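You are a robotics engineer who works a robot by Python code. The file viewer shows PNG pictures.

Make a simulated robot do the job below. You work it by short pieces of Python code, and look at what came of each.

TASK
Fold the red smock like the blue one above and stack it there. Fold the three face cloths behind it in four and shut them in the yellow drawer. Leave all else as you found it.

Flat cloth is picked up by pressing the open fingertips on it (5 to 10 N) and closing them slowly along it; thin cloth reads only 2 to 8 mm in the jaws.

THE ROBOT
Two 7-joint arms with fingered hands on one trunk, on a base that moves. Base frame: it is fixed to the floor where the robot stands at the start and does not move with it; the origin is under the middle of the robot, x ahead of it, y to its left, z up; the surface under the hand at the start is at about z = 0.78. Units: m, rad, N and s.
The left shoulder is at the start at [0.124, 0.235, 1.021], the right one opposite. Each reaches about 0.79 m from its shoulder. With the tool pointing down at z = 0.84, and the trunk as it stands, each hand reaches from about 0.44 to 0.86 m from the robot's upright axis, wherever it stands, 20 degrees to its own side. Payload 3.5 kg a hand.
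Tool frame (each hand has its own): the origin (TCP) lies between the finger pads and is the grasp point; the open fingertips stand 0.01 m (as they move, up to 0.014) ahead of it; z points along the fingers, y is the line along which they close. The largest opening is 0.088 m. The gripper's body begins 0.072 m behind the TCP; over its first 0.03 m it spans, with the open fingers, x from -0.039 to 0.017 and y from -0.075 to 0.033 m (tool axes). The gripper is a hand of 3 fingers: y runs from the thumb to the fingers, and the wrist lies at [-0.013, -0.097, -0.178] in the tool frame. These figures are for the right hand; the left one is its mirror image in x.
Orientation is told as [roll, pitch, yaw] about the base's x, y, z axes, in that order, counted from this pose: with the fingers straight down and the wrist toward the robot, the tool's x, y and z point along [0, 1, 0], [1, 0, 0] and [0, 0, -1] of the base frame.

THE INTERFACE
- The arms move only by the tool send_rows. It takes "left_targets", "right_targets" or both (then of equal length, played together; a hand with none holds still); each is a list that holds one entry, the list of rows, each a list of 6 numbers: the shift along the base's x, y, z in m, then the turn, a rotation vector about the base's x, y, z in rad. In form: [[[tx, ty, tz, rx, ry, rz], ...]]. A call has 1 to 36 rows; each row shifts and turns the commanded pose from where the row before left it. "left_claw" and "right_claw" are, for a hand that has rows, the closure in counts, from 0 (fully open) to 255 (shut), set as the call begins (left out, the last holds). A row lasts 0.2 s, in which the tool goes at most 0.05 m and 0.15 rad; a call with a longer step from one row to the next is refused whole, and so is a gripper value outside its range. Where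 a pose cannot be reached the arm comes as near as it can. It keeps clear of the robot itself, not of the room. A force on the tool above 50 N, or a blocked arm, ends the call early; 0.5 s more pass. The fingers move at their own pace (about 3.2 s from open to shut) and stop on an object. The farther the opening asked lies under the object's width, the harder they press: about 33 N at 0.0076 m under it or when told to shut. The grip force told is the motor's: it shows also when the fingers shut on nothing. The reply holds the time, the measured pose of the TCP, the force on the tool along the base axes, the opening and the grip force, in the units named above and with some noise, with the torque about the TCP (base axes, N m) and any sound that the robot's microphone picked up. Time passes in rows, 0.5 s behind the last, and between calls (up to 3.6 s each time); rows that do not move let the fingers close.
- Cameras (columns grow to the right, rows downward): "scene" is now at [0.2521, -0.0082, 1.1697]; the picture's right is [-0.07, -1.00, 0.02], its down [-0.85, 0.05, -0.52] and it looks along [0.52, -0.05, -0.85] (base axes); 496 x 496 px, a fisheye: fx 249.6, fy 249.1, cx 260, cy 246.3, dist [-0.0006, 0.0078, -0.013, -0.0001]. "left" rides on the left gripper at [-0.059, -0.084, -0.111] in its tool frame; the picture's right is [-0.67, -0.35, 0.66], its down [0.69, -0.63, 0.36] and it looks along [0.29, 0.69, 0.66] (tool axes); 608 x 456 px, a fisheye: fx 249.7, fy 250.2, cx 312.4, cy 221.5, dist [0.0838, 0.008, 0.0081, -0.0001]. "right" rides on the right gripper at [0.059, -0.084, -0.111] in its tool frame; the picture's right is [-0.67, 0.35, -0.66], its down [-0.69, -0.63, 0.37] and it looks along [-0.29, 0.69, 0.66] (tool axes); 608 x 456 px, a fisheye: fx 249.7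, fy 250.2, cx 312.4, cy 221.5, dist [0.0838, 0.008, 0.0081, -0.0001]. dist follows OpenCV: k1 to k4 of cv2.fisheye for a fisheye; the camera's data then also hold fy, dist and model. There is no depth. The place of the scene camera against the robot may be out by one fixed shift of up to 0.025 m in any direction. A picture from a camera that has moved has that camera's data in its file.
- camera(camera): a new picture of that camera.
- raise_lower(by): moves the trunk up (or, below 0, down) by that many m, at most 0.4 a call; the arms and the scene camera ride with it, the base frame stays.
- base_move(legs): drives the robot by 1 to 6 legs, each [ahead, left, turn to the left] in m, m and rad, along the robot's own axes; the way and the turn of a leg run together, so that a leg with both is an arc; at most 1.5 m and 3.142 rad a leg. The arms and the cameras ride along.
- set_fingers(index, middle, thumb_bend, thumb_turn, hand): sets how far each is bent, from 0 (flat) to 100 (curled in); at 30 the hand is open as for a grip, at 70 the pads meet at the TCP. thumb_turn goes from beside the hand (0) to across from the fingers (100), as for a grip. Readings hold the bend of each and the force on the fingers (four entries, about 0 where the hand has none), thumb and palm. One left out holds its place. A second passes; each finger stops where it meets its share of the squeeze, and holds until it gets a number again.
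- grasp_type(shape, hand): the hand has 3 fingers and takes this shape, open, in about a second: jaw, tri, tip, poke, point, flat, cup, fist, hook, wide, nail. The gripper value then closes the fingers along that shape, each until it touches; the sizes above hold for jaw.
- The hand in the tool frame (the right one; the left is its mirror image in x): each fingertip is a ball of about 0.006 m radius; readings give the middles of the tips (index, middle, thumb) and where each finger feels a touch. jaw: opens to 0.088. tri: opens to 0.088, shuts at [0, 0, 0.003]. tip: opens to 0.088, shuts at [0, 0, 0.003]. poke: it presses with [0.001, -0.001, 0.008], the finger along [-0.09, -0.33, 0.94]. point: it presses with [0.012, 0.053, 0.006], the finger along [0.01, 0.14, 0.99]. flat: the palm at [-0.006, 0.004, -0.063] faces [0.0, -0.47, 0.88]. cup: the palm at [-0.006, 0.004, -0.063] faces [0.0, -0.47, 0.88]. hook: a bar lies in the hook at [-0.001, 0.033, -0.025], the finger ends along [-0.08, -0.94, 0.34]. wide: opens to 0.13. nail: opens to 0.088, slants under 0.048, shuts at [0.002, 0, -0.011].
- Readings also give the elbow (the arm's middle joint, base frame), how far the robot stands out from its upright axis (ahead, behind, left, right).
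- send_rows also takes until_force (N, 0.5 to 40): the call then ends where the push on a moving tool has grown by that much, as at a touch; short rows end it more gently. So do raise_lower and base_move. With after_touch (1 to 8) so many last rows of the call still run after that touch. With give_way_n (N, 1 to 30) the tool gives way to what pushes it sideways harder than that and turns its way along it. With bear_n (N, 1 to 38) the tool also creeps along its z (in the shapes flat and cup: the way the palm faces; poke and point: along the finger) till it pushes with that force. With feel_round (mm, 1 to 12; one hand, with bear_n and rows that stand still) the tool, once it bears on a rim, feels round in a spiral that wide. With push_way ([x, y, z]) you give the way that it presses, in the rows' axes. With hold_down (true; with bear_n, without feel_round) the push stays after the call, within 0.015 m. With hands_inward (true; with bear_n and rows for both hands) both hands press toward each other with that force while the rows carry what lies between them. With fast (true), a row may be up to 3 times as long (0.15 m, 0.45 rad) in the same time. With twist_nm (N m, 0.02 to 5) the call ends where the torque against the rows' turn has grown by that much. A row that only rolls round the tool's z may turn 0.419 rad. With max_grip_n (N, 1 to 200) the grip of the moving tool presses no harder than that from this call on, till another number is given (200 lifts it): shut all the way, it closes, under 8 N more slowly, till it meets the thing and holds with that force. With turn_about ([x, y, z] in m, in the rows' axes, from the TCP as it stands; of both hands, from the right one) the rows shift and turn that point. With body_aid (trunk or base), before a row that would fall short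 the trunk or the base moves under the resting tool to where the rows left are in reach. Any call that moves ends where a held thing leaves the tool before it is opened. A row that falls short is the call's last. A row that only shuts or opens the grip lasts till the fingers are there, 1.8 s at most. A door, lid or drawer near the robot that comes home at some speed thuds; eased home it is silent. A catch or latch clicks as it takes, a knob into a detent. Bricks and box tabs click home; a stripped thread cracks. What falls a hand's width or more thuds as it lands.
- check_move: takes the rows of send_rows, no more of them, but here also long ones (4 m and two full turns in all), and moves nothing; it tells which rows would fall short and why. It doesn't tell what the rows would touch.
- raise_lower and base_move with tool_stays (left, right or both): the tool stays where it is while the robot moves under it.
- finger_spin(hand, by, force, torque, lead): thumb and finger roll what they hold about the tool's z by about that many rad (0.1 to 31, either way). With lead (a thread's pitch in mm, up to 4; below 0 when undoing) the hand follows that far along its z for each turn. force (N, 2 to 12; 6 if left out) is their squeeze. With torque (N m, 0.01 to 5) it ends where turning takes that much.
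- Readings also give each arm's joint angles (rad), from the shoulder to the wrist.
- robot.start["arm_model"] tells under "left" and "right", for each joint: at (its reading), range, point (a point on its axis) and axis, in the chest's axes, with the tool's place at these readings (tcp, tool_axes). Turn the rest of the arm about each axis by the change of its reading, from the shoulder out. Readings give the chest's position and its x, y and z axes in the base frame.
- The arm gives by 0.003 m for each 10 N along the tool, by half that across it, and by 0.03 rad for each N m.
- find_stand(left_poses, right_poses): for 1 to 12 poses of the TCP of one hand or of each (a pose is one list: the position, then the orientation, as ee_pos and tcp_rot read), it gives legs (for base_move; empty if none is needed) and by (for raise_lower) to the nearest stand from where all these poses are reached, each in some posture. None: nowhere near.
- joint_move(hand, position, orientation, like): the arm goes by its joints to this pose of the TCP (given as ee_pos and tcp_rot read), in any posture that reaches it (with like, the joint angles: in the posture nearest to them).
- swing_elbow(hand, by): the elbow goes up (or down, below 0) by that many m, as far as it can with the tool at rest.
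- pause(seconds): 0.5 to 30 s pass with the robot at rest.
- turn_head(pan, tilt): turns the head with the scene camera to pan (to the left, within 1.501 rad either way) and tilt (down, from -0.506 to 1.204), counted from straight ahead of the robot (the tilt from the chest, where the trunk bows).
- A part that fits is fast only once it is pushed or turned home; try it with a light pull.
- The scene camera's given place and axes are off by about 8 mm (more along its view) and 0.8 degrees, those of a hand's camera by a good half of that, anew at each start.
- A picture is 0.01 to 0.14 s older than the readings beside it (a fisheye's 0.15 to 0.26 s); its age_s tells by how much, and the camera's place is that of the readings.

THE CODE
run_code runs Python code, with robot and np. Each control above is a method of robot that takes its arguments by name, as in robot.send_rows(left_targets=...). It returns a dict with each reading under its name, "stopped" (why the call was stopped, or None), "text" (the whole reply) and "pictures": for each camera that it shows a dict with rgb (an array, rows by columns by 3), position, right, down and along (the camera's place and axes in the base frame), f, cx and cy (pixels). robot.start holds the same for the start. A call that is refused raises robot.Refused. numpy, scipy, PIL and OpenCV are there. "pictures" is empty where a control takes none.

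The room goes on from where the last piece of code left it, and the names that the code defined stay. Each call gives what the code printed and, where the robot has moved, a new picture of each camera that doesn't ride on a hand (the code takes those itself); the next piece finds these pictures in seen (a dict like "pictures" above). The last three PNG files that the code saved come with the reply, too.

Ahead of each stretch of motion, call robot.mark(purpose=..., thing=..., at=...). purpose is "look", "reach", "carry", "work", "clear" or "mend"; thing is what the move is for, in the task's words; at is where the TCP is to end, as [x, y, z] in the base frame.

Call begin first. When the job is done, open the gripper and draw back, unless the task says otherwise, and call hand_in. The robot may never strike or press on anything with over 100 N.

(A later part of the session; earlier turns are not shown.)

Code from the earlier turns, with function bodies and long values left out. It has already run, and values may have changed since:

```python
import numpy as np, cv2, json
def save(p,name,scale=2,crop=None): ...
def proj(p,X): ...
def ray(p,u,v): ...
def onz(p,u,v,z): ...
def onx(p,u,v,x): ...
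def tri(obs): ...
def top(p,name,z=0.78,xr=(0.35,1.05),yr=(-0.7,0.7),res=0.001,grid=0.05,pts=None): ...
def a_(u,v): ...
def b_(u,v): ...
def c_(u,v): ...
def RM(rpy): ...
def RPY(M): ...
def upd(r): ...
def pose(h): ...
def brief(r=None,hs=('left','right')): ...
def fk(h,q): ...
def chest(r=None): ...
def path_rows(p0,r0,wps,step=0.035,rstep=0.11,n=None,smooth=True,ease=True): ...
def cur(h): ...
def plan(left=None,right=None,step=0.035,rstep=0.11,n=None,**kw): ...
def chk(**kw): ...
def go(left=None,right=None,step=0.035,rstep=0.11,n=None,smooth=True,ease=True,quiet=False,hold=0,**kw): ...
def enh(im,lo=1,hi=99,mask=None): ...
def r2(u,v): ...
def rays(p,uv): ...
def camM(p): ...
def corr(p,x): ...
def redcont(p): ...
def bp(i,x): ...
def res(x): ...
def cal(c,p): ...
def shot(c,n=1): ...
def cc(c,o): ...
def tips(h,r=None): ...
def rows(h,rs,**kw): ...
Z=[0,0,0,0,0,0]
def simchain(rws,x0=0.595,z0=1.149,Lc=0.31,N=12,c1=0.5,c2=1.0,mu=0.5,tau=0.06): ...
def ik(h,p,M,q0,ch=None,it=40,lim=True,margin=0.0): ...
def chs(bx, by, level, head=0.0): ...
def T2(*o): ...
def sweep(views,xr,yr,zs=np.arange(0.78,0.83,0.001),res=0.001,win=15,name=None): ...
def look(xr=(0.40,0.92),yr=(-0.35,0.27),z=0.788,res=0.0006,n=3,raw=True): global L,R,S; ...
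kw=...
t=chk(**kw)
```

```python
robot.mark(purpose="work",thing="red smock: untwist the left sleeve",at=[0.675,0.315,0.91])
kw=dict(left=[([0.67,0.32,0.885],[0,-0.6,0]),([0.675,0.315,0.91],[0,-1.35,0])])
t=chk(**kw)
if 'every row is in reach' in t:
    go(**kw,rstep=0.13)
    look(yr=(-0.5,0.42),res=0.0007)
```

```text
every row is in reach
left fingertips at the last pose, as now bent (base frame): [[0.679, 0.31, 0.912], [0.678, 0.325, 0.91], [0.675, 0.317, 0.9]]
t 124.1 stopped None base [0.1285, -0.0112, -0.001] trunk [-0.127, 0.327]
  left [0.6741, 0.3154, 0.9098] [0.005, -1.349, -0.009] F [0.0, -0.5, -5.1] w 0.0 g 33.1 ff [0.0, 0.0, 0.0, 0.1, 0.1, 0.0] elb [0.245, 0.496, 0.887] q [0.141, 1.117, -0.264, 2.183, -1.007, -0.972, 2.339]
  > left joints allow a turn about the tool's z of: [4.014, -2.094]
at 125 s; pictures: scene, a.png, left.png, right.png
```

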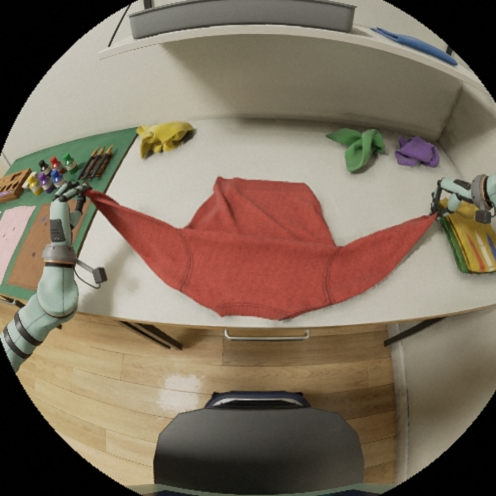

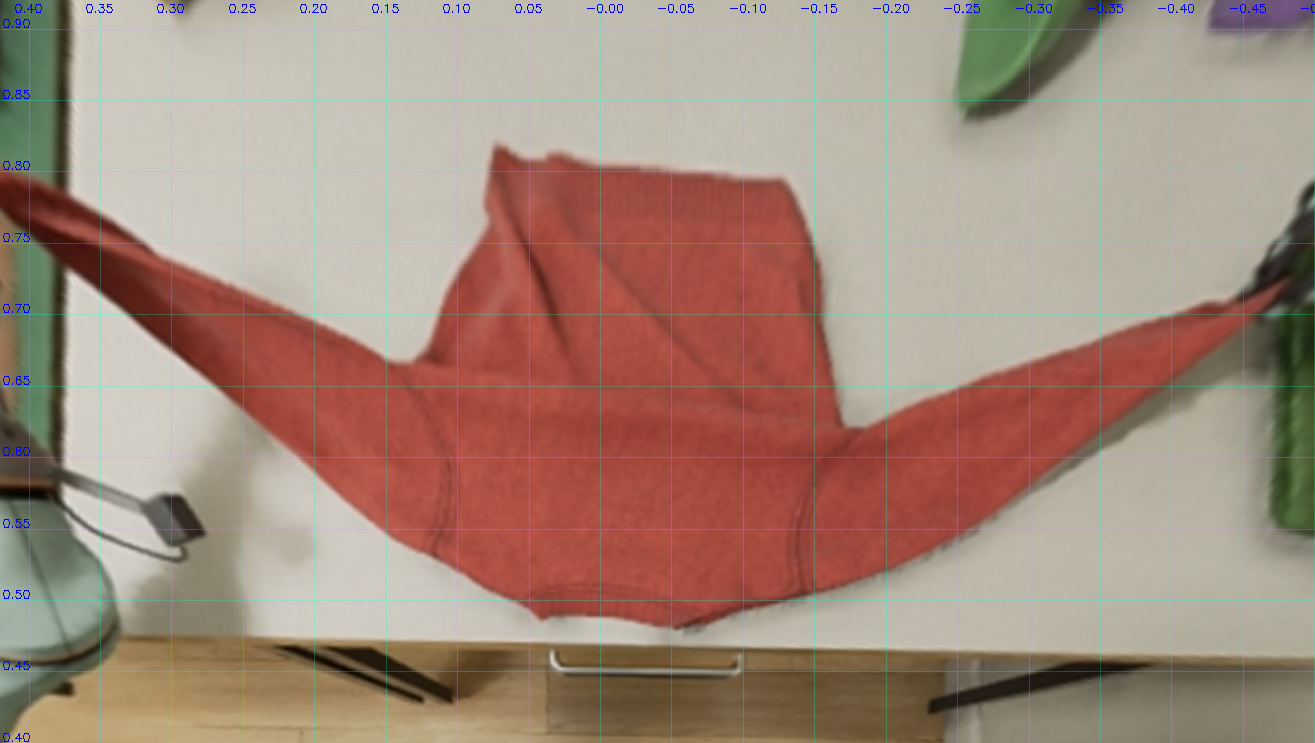

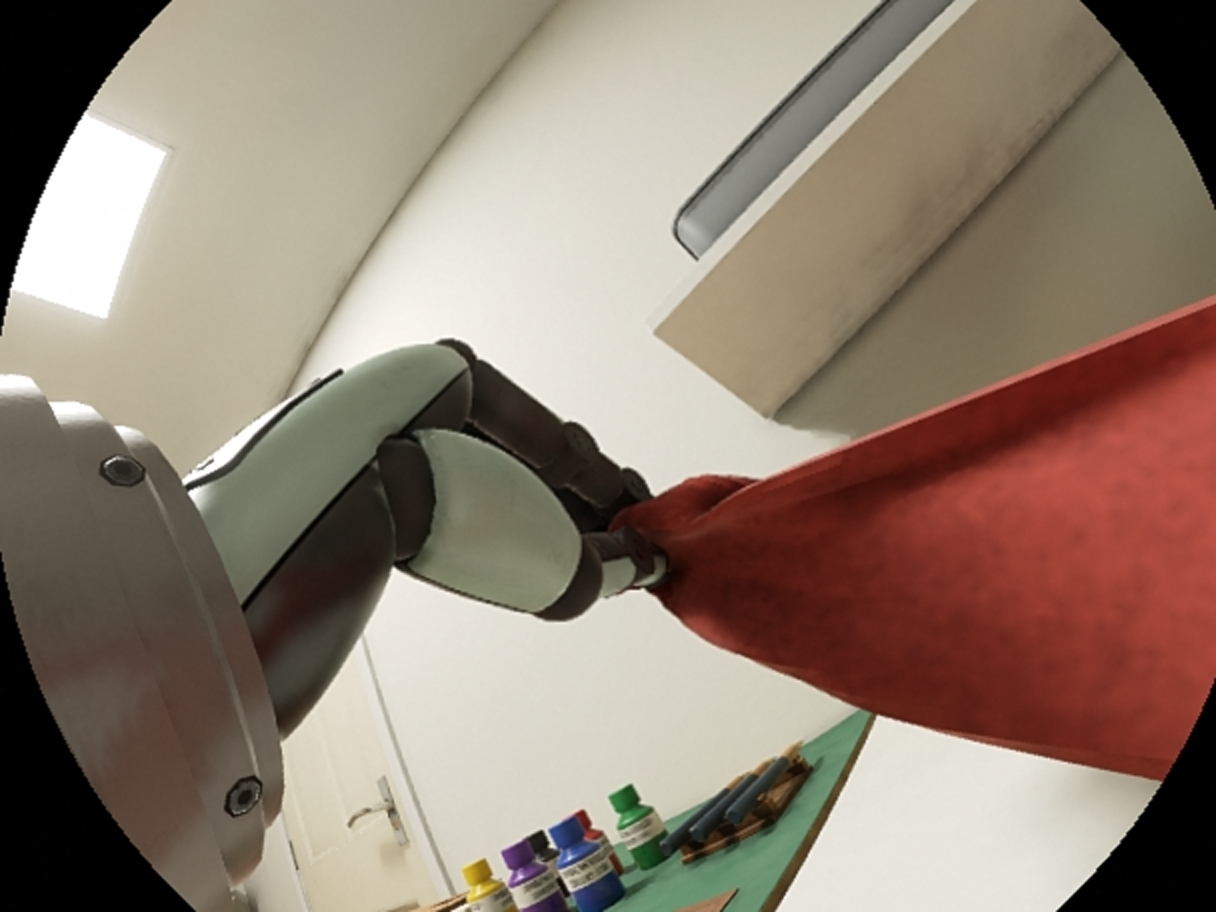

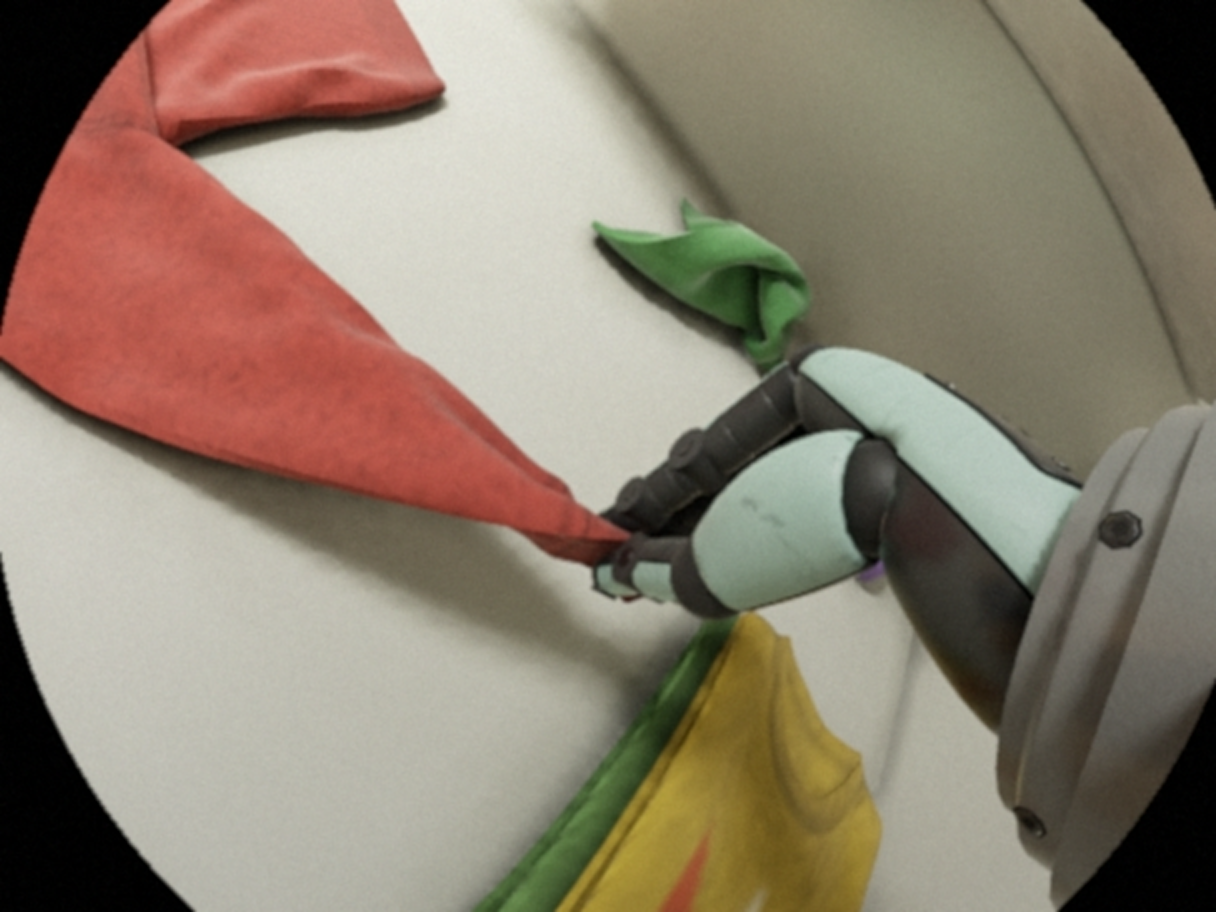

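```python
robot.mark(purpose="work",thing="red smock: lay the sleeves down",at=[0.69,-0.372,0.80])
go(left=[([0.68,0.318,0.87],[0,-1.05,0]),([0.695,0.322,0.812],[0,-0.6,0])],right=[([0.69,-0.372,0.799],[0,0,0.4])],rstep=0.12)
r=rows('both',[Z]*3,left_claw=150,right_claw=150)
robot.mark(purpose="reach",thing="red smock's hem corners",at=[0.775,-0.09,0.795])
go(left=[([0.69,0.325,0.85],[0,-0.45,0]),([0.73,0.20,0.89],[0,0,-0.3])],right=[([0.69,-0.375,0.84],None),([0.72,-0.21,0.89],[0,0,0.3])])
look(yr=(-0.42,0.38),res=0.0006,raw=False)
```

```text
t 126.8 stopped None base [0.1285, -0.0112, -0.001] trunk [-0.127, 0.327]
  left [0.6953, 0.3222, 0.8126] [0.005, -0.609, 0.0] F [-2.7, 1.0, -2.4] w 0.0 g 32.9 ff [0.1, 0.0, 0.0, 0.1, 0.0, 0.0] elb [0.3, 0.518, 0.971] q [0.417, 1.415, -0.482, 2.173, 0.147, -0.934, 1.785]
  right [0.6898, -0.372, 0.7987] [0.002, 0.0, 0.396] F [2.1, -0.7, 1.8] w 0.0 g 32.6 ff [0.0, 0.1, 0.0, 0.0, 0.0, 0.0] elb [0.334, -0.522, 0.953] q [0.623, 1.283, -0.264, 1.787, 1.614, -1.223, 0.41]
  > left joints allow a turn about the tool's z of: [4.887, -2.793]
  > right joints allow a turn about the tool's z of: [1.745, -1.92]
t 128.3 stopped None base [0.1285, -0.0112, -0.001] trunk [-0.127, 0.327]
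  left [0.695, 0.3222, 0.8129] [0.005, -0.609, 0.0] F [-2.4, 1.1, -2.3] w 0.0378 g 0.1 ff [0.0, 0.0, 0.0, 0.1, 0.1, 0.0] elb [0.3, 0.518, 0.972] q [0.417, 1.415, -0.482, 2.175, 0.147, -0.934, 1.785]
  right [0.6896, -0.372, 0.799] [0.002, 0.0, 0.396] F [1.6, -0.1, 1.8] w 0.0362 g 0.0 ff [0.1, 0.0, 0.0, 0.1, 0.0, 0.0] elb [0.334, -0.522, 0.953] q [0.623, 1.285, -0.264, 1.789, 1.613, -1.223, 0.41]
  > left_mean force: [-2.42, 1.14, -2.26]
  > right_mean force: [1.64, -0.23, 1.74]
  > left joints allow a turn about the tool's z of: [4.887, -2.793]
  > right joints allow a turn about the tool's z of: [1.745, -1.92]
t 130.6 stopped None base [0.1285, -0.0112, -0.001] trunk [-0.127, 0.327]
  left [0.7303, 0.2002, 0.8893] [0.0, 0.007, -0.3] F [-0.6, 0.5, -1.1] w 0.0378 g 0.1 ff [0.1, 0.0, 0.1, 0.0, 0.0, 0.0] elb [0.447, 0.45, 1.022] q [1.325, 1.22, -0.808, 1.871, 1.58, -1.456, 1.086]
  right [0.7206, -0.2105, 0.8898] [-0.005, -0.005, 0.307] F [2.1, 0.4, 1.5] w 0.0362 g 0.0 ff [0.0, 0.0, 0.1, 0.0, 0.1, 0.0] elb [0.449, -0.457, 0.977] q [1.196, 1.077, -0.59, 1.901, 1.548, -1.663, 1.124]
  > left joints allow a turn about the tool's z of: [1.92, -1.396]
  > right joints allow a turn about the tool's z of: [1.396, -1.92]
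at 131 s; pictures: scene, a.png, left.png, right.png
```

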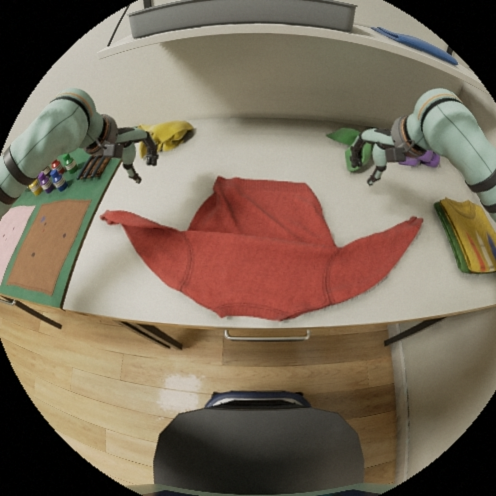

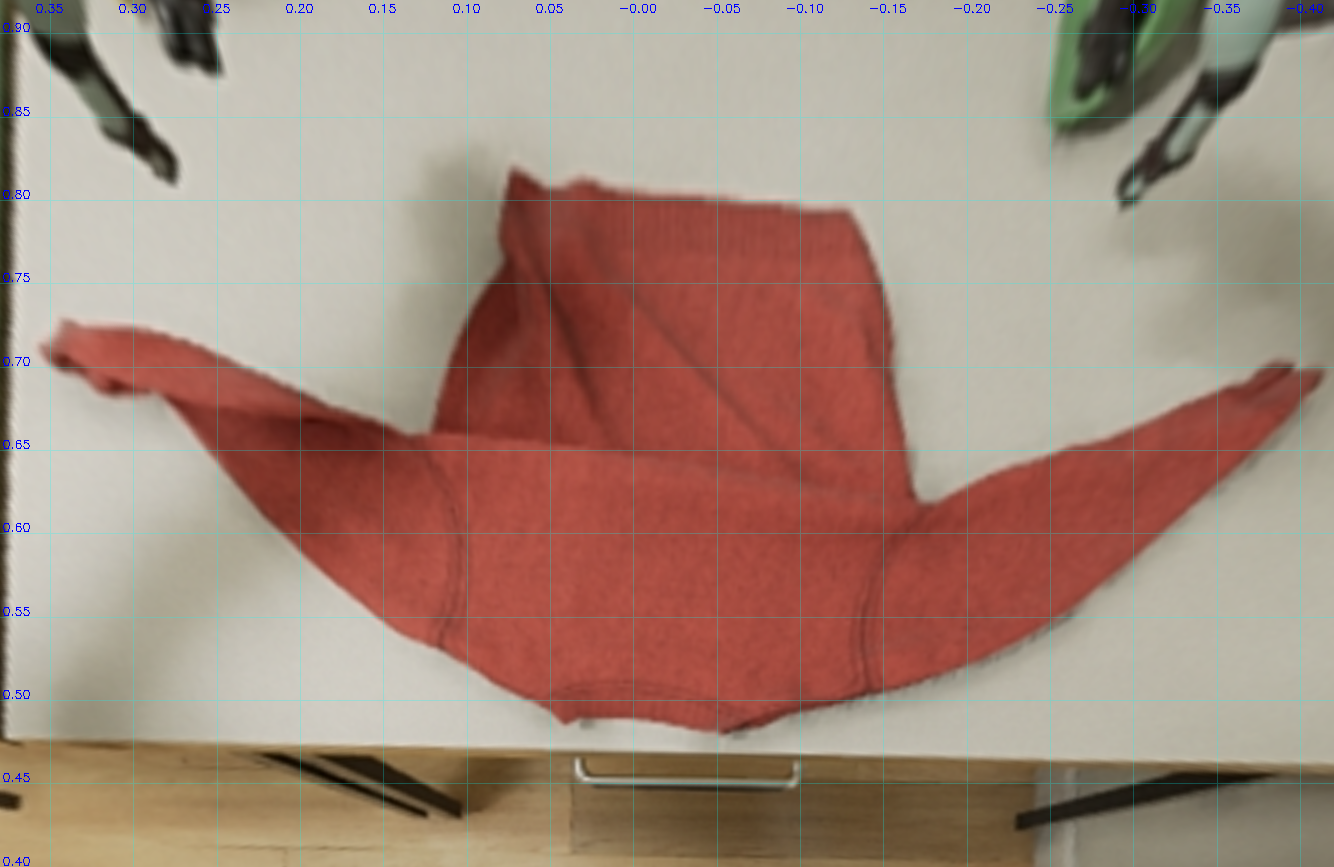

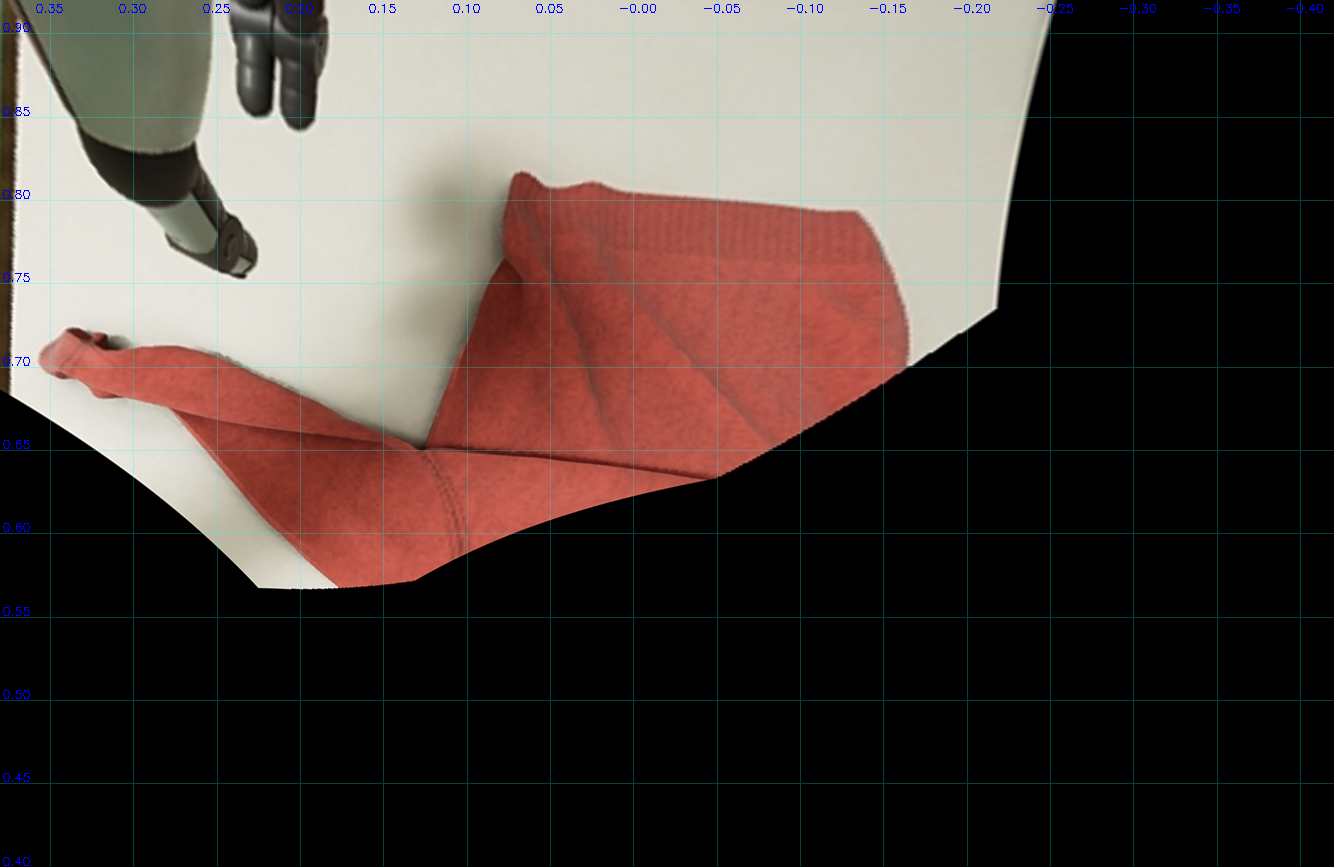

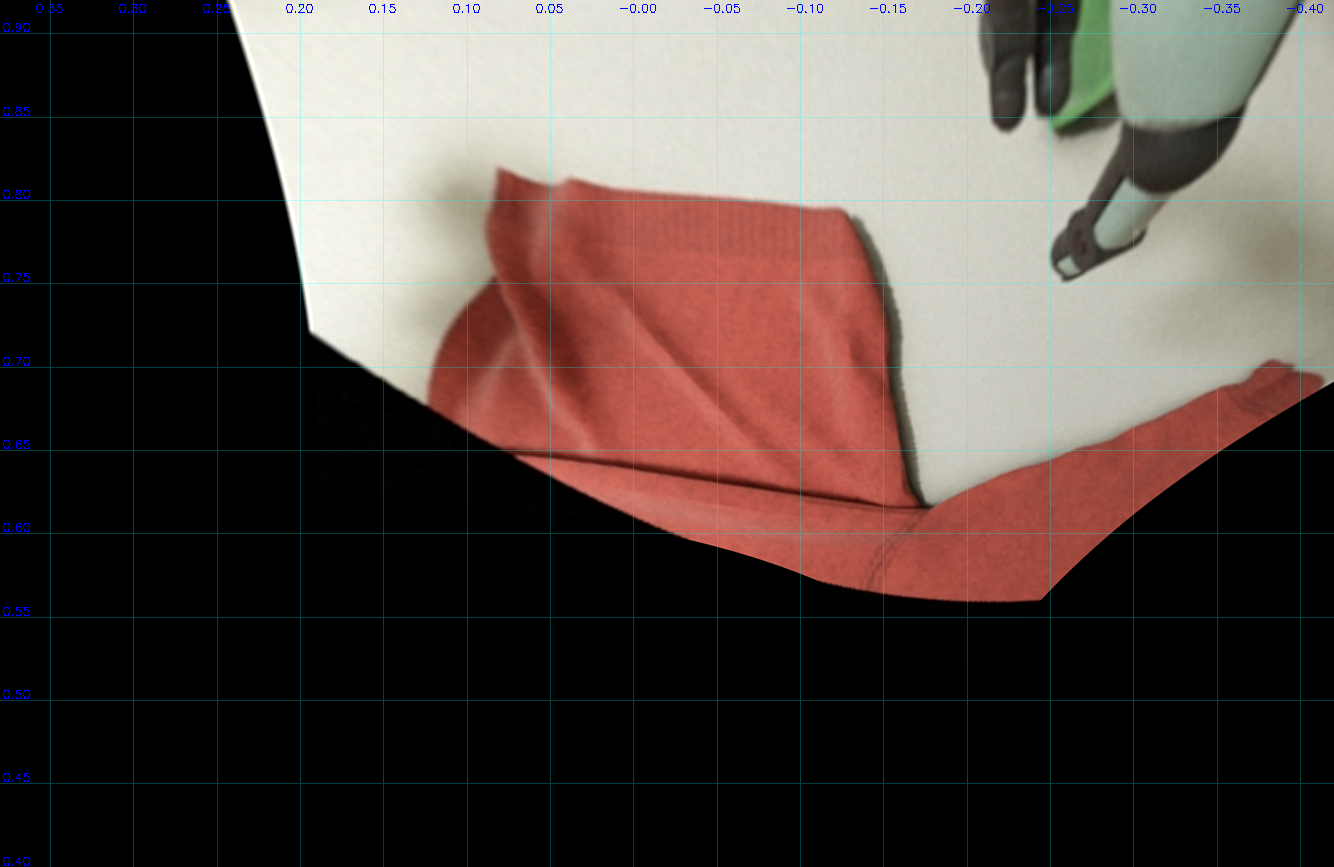

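```python
kw=dict(left=[([0.795,0.075,0.83],[0,0,-0.2]),([0.800,0.064,0.7945],None)],right=[([0.778,-0.118,0.83],[0,0,0.15]),([0.783,-0.110,0.7955],None)])
t=chk(**kw)
if 'every row is in reach' in t:
    go(**kw,step=0.025,left_claw=170,right_claw=170)
    r=rows('both',[Z]*6,left_claw=255,right_claw=255)
    robot.mark(purpose="work",thing="red smock: shake out and straighten the hem",at=[0.80,-0.115,0.87])
    go(left=[([0.805,0.068,0.83],None),([0.825,0.08,0.865],[0,-0.2,-0.2])],right=[([0.785,-0.11,0.83],None),([0.80,-0.112,0.865],[0,-0.2,0.15])],step=0.02)
    look(yr=(-0.42,0.38),res=0.0006)
```

```text
every row is in reach
left fingertips at the last pose, as now bent (base frame): [[0.823, 0.054, 0.792], [0.827, 0.068, 0.791], [0.776, 0.069, 0.792]]
right fingertips at the last pose, as now bent (base frame): [[0.806, -0.101, 0.792], [0.808, -0.115, 0.792], [0.758, -0.113, 0.793]]
t 132.8 stopped None base [0.1285, -0.0112, -0.001] trunk [-0.127, 0.327]
  left [0.8004, 0.0637, 0.7939] [0.0, 0.0, -0.199] F [-0.4, 0.8, -0.8] w 0.0272 g 0.0 ff [0.0, 0.0, 0.1, 0.0, 0.0, 0.0] elb [0.522, 0.318, 0.961] q [1.419, 0.684, -0.995, 1.436, 1.203, -1.421, 1.264]
  right [0.783, -0.1102, 0.7953] [-0.002, 0.005, 0.15] F [1.6, 0.1, 1.0] w 0.0288 g 0.0 ff [0.1, 0.1, 0.1, 0.0, 0.1, 0.0] elb [0.501, -0.352, 0.929] q [1.285, 0.672, -0.808, 1.541, 1.161, -1.59, 1.285]
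  > left joints allow a turn about the tool's z of: [1.396, -1.571]
  > right joints allow a turn about the tool's z of: [1.745, -1.745]
t 136.5 stopped None base [0.1285, -0.0112, -0.001] trunk [-0.127, 0.327]
  left [0.8003, 0.064, 0.7941] [-0.002, -0.002, -0.199] F [0.2, 0.9, -0.5] w 0.0 g 32.8 ff [0.1, 0.1, 0.1, 0.0, 0.0, 0.0] elb [0.522, 0.319, 0.961] q [1.419, 0.686, -0.995, 1.438, 1.203, -1.421, 1.264]
  right [0.7829, -0.1104, 0.7955] [0.0, 0.003, 0.15] F [1.7, -0.3, 1.0] w 0.0 g 32.7 ff [0.0, 0.1, 0.1, 0.0, 0.0, 0.0] elb [0.501, -0.353, 0.929] q [1.285, 0.672, -0.808, 1.541, 1.161, -1.588, 1.285]
  > left_mean force: [0.19, 0.83, -0.47]
  > right_mean force: [1.63, -0.23, 1.1]
  > left joints allow a turn about the tool's z of: [1.396, -1.571]
  > right joints allow a turn about the tool's z of: [1.745, -1.745]
t 138.0 stopped None base [0.1285, -0.0112, -0.001] trunk [-0.127, 0.327]
  left [0.8248, 0.0801, 0.8653] [0.003, -0.197, -0.201] F [0.8, 0.2, -3.8] w 0.0 g 3.1 ff [0.0, 0.0, 0.1, 0.0, 0.0, 0.0] elb [0.519, 0.342, 0.985] q [1.461, 0.787, -0.949, 1.539, 1.108, -1.361, 1.278]
  right [0.7998, -0.1113, 0.8651] [0.0, -0.197, 0.15] F [2.3, -0.3, 0.0] w 0.0 g 3.0 ff [0.1, 0.0, 0.0, 0.0, 0.1, 0.1] elb [0.503, -0.365, 0.946] q [1.319, 0.728, -0.752, 1.656, 1.059, -1.569, 1.321]
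  > left joints allow a turn about the tool's z of: [1.571, -1.745]
  > right joints allow a turn about the tool's z of: [1.92, -1.92]
at 139 s; pictures: scene, a.png, left.png, right.png
```

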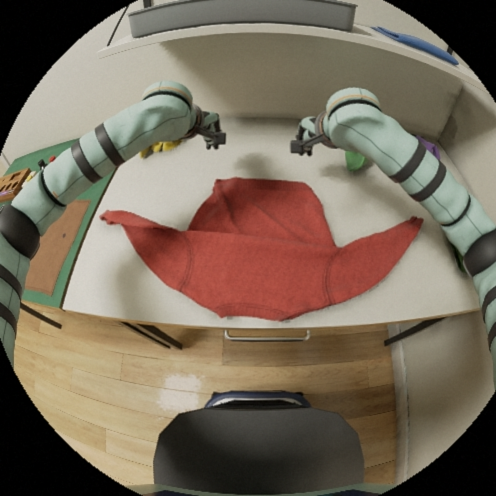

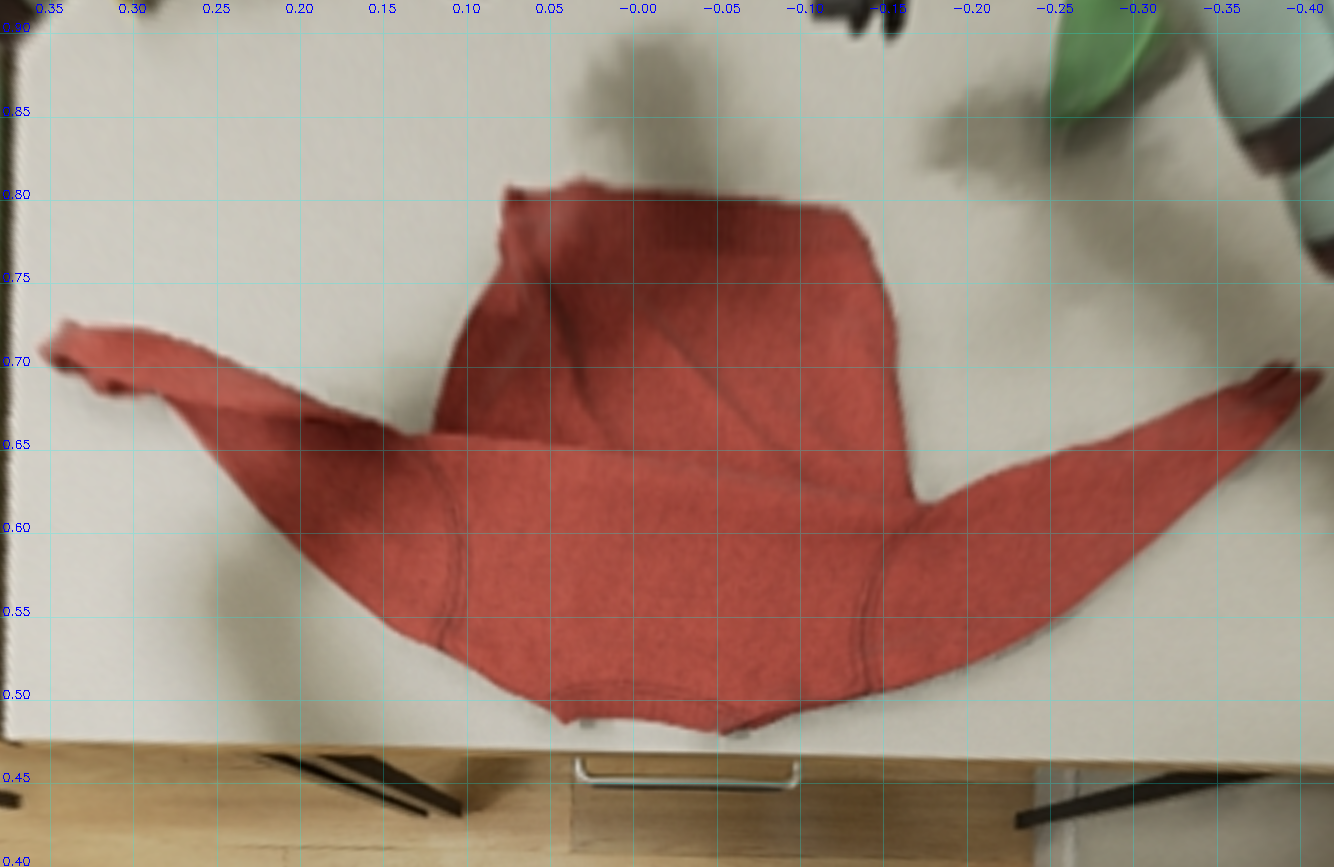

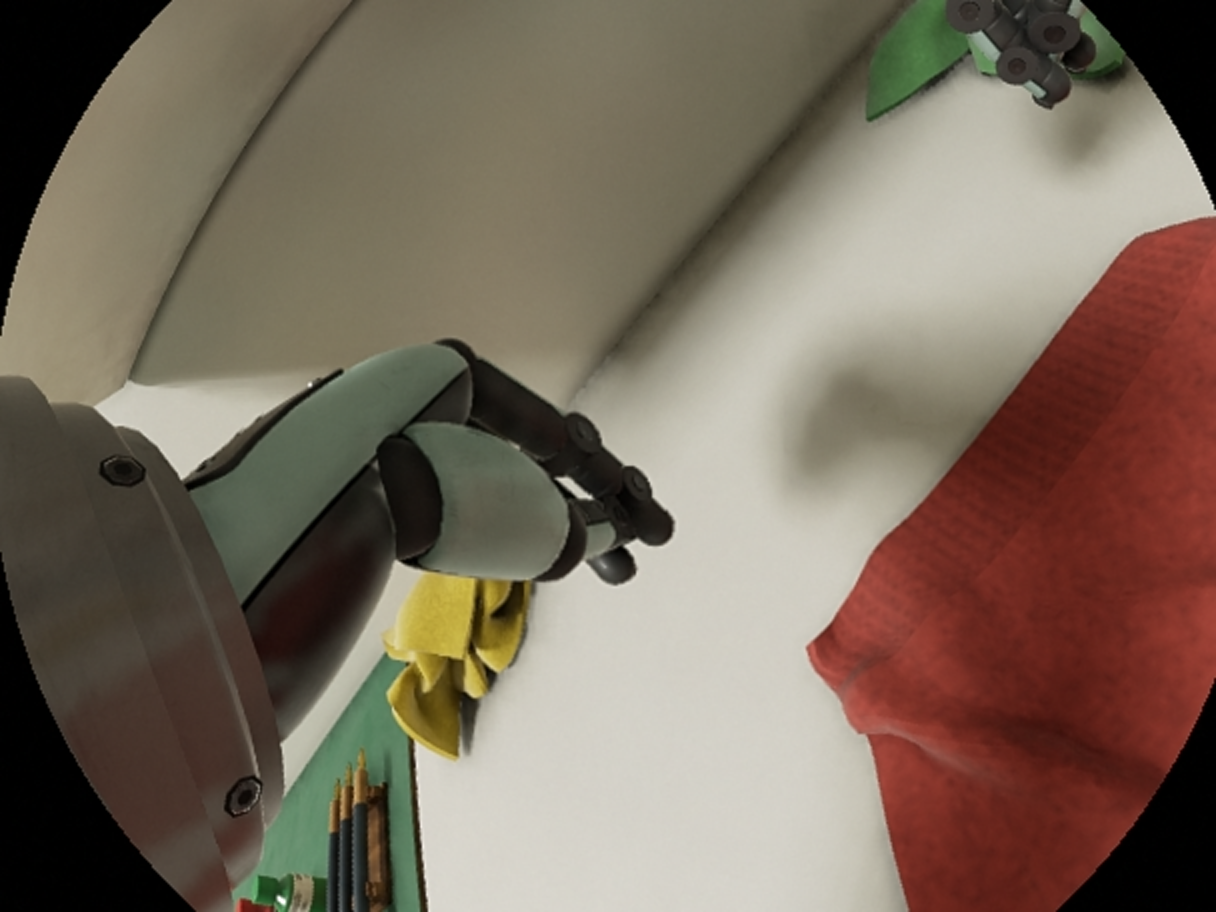

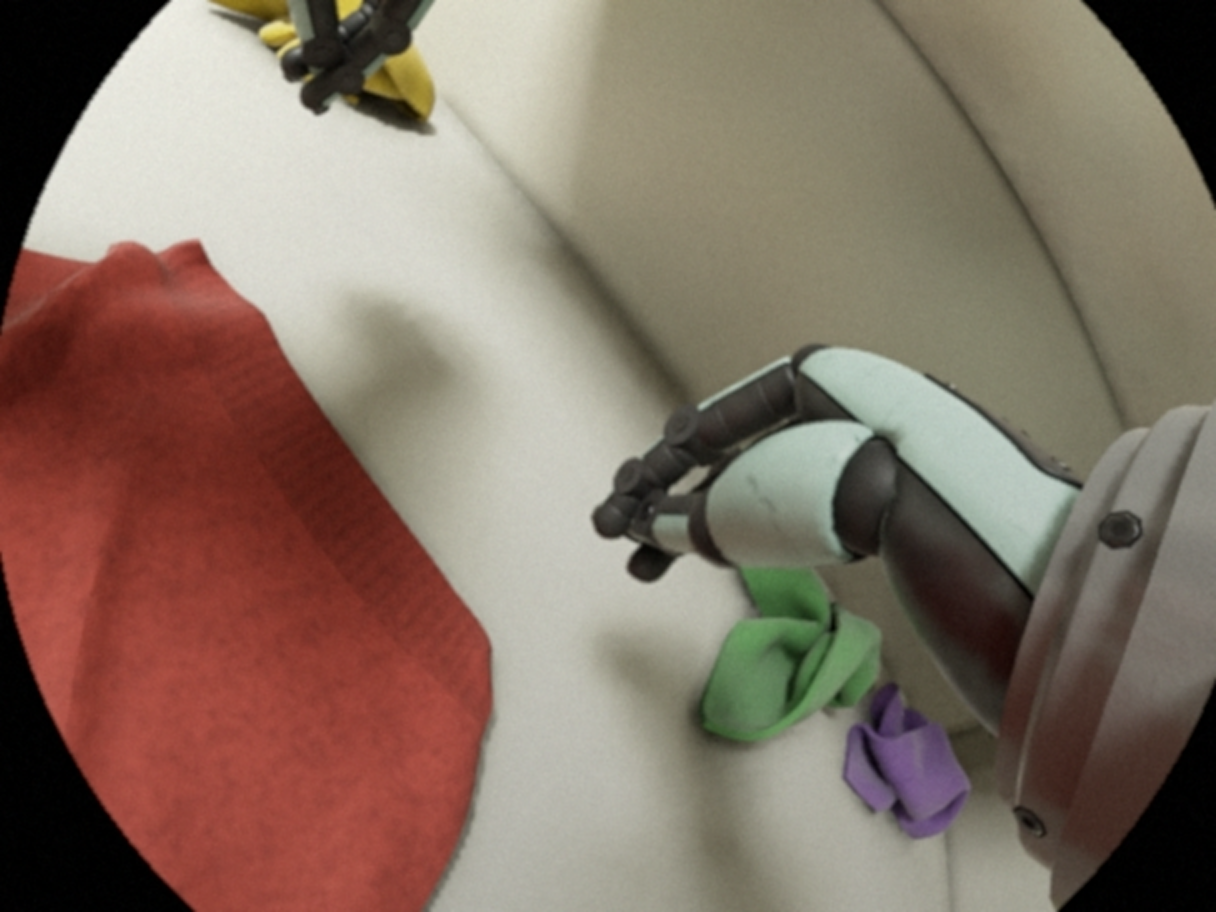

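```python
robot.mark(purpose="mend",thing="red smock's hem (pinch again)",at=[0.778,-0.068,0.792])
def pinch(h,n=7,f=6,**kw):
    hs=[h] if h in('left','right') else ['left','right']
    upd(robot.send_rows(**{k+'_targets':[[Z]*3] for k in hs},bear_n=f))
    return rows(h,[Z]*n,bear_n=f,**{k+'_claw':255 for k in hs},**kw)
go(left=[([0.792,0.066,0.825],[0,0,-0.45]),([0.788,0.063,0.7935],None)],right=[([0.782,-0.072,0.825],[0,0,0.4]),([0.779,-0.068,0.7935],None)],step=0.018,left_claw=155,right_claw=155,quiet=True)
pinch('both')
robot.mark(purpose="work",thing="red smock: shake out and straighten the hem",at=[0.80,-0.065,0.89])
go(left=[([0.793,0.066,0.83],None),([0.815,0.075,0.89],[0,-0.2,-0.45])],right=[([0.782,-0.066,0.83],None),([0.80,-0.06,0.89],[0,-0.2,0.4])],step=0.02)
look(yr=(-0.42,0.38),res=0.0006)
```

```text
t 144.9 stopped None base [0.1286, -0.0112, -0.001] trunk [-0.127, 0.327]
  left [0.7876, 0.0628, 0.7914] [0.0, -0.003, -0.45] F [1.1, 0.9, 6.3] w 0.0 g 33.1 ff [0.0, 0.0, 0.0, 0.0, 0.0, 0.0] elb [0.515, 0.335, 0.96] q [1.393, 0.738, -0.99, 1.468, 1.292, -1.269, 0.937]
  right [0.7782, -0.0673, 0.7912] [0.0, -0.004, 0.401] F [2.8, 0.1, 6.0] w 0.0 g 33.7 ff [0.0, 0.0, 0.0, 0.0, 0.0, 0.0] elb [0.507, -0.334, 0.925] q [1.304, 0.611, -0.822, 1.482, 1.196, -1.449, 1.002]
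  > left_mean force: [0.63, 0.68, 5.61]
  > right_mean force: [1.79, 0.52, 5.64]
  > left joints allow a turn about the tool's z of: [1.396, -1.92]
  > right joints allow a turn about the tool's z of: [1.92, -1.396]
t 146.9 stopped None base [0.1285, -0.0112, -0.001] trunk [-0.127, 0.327]
  left [0.8157, 0.0747, 0.8869] [-0.005, -0.199, -0.448] F [-0.3, -1.2, -3.8] w 0.0 g 33.0 ff [0.1, 0.1, 0.0, 0.0, 0.0, 0.0] elb [0.514, 0.356, 0.991] q [1.45, 0.834, -0.881, 1.546, 1.278, -1.229, 0.92]
  right [0.8008, -0.0606, 0.8883] [0.002, -0.195, 0.396] F [1.1, 1.9, -1.5] w 0.0 g 32.7 ff [0.0, 0.1, 0.1, 0.0, 0.0, 0.0] elb [0.517, -0.34, 0.957] q [1.393, 0.66, -0.738, 1.571, 1.166, -1.457, 1.045]
  > left joints allow a turn about the tool's z of: [1.396, -1.571]
  > right joints allow a turn about the tool's z of: [1.92, -1.571]
at 147 s; pictures: scene, a.png, left.png, right.png
```

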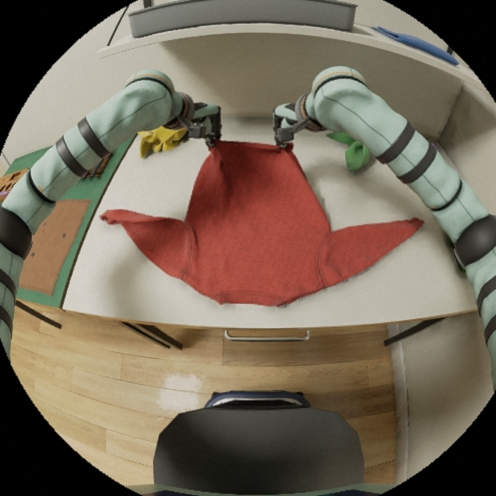

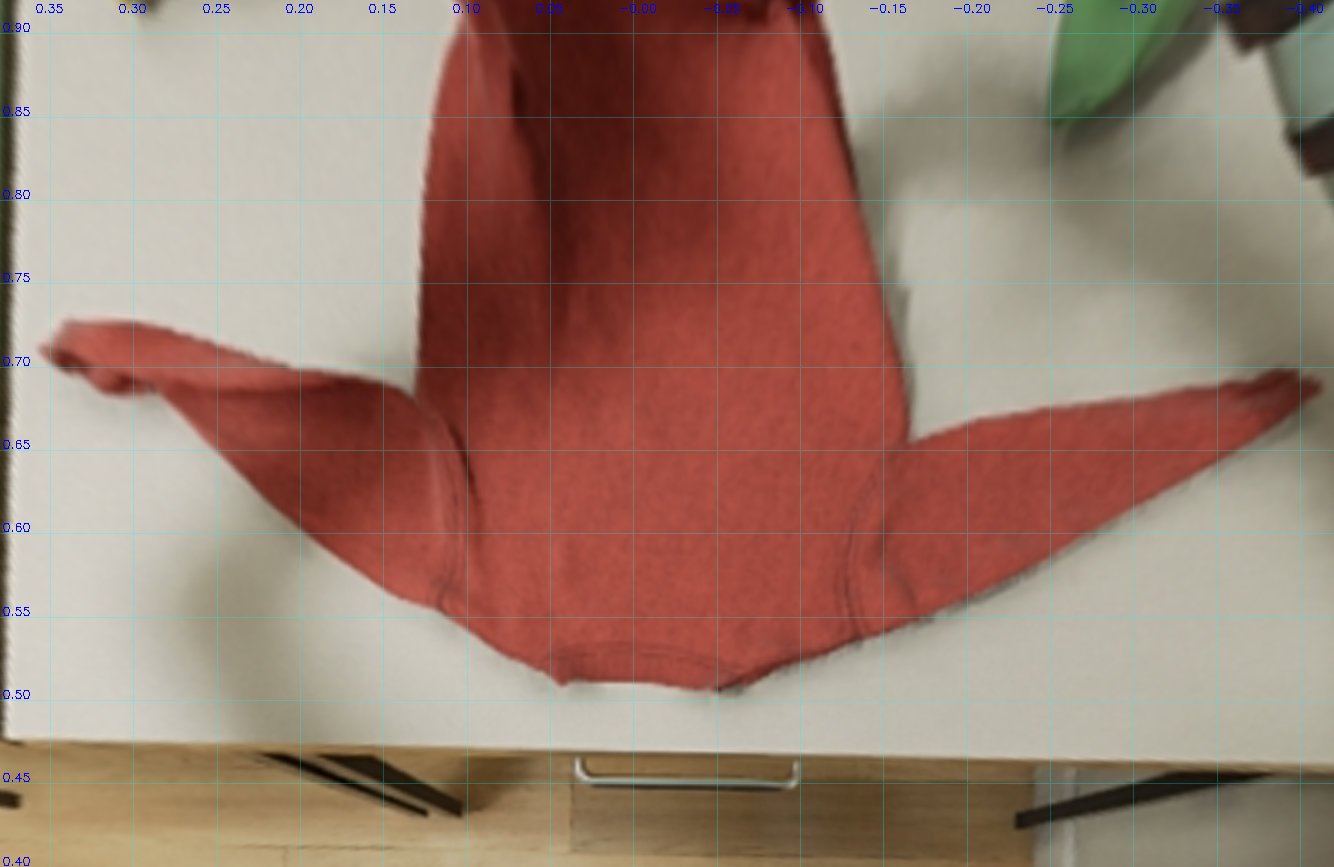

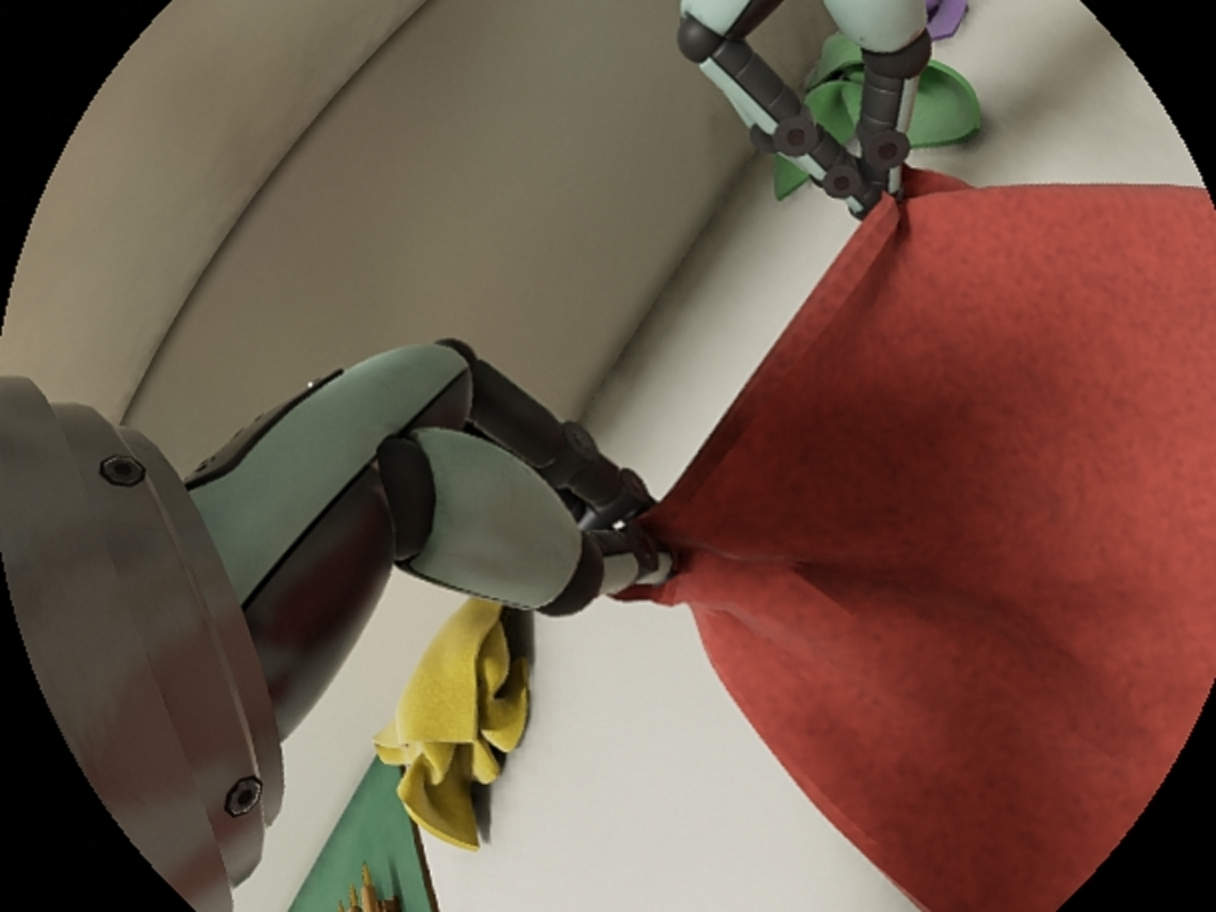

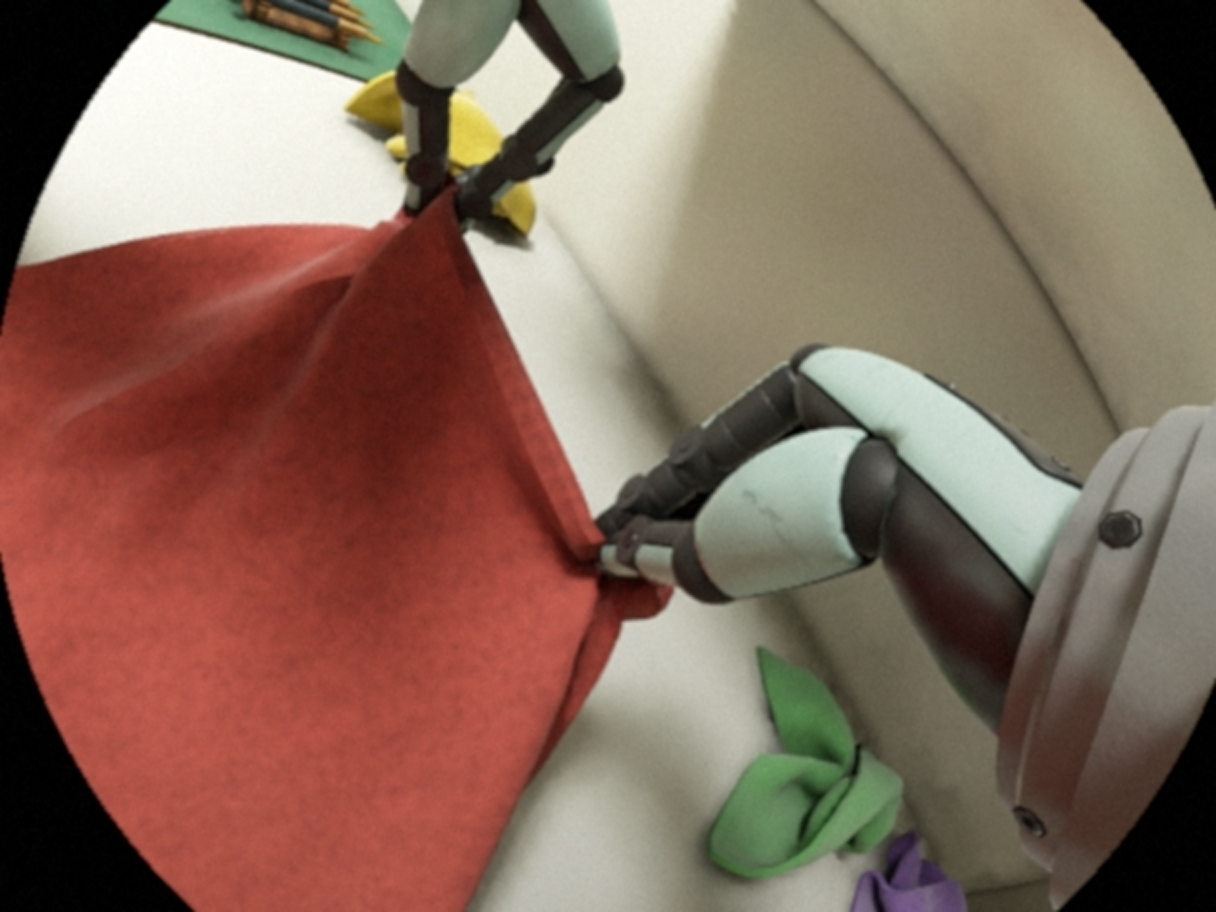

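```python
R=shot('right',10);S=shot('scene',6)
save(R,'right.png',7,(240,230,380,400));save(S,'a.png',8,(240,110,360,240))
d=ray(R,672/2,600/2);print(R['position']);
for t in np.arange(0.14,0.28,0.02): print((R['position']+t*d).round(3))
```

```text
[ 0.67971477 -0.05171646  0.98215538]
[ 0.789 -0.088  0.902]
[ 0.804 -0.093  0.891]
[ 0.82  -0.098  0.879]
[ 0.836 -0.103  0.868]
[ 0.851 -0.108  0.856]
[ 0.867 -0.113  0.845]
[ 0.882 -0.118  0.834]
[ 0.898 -0.123  0.822]
at 147 s; pictures: right.png, a.png
```

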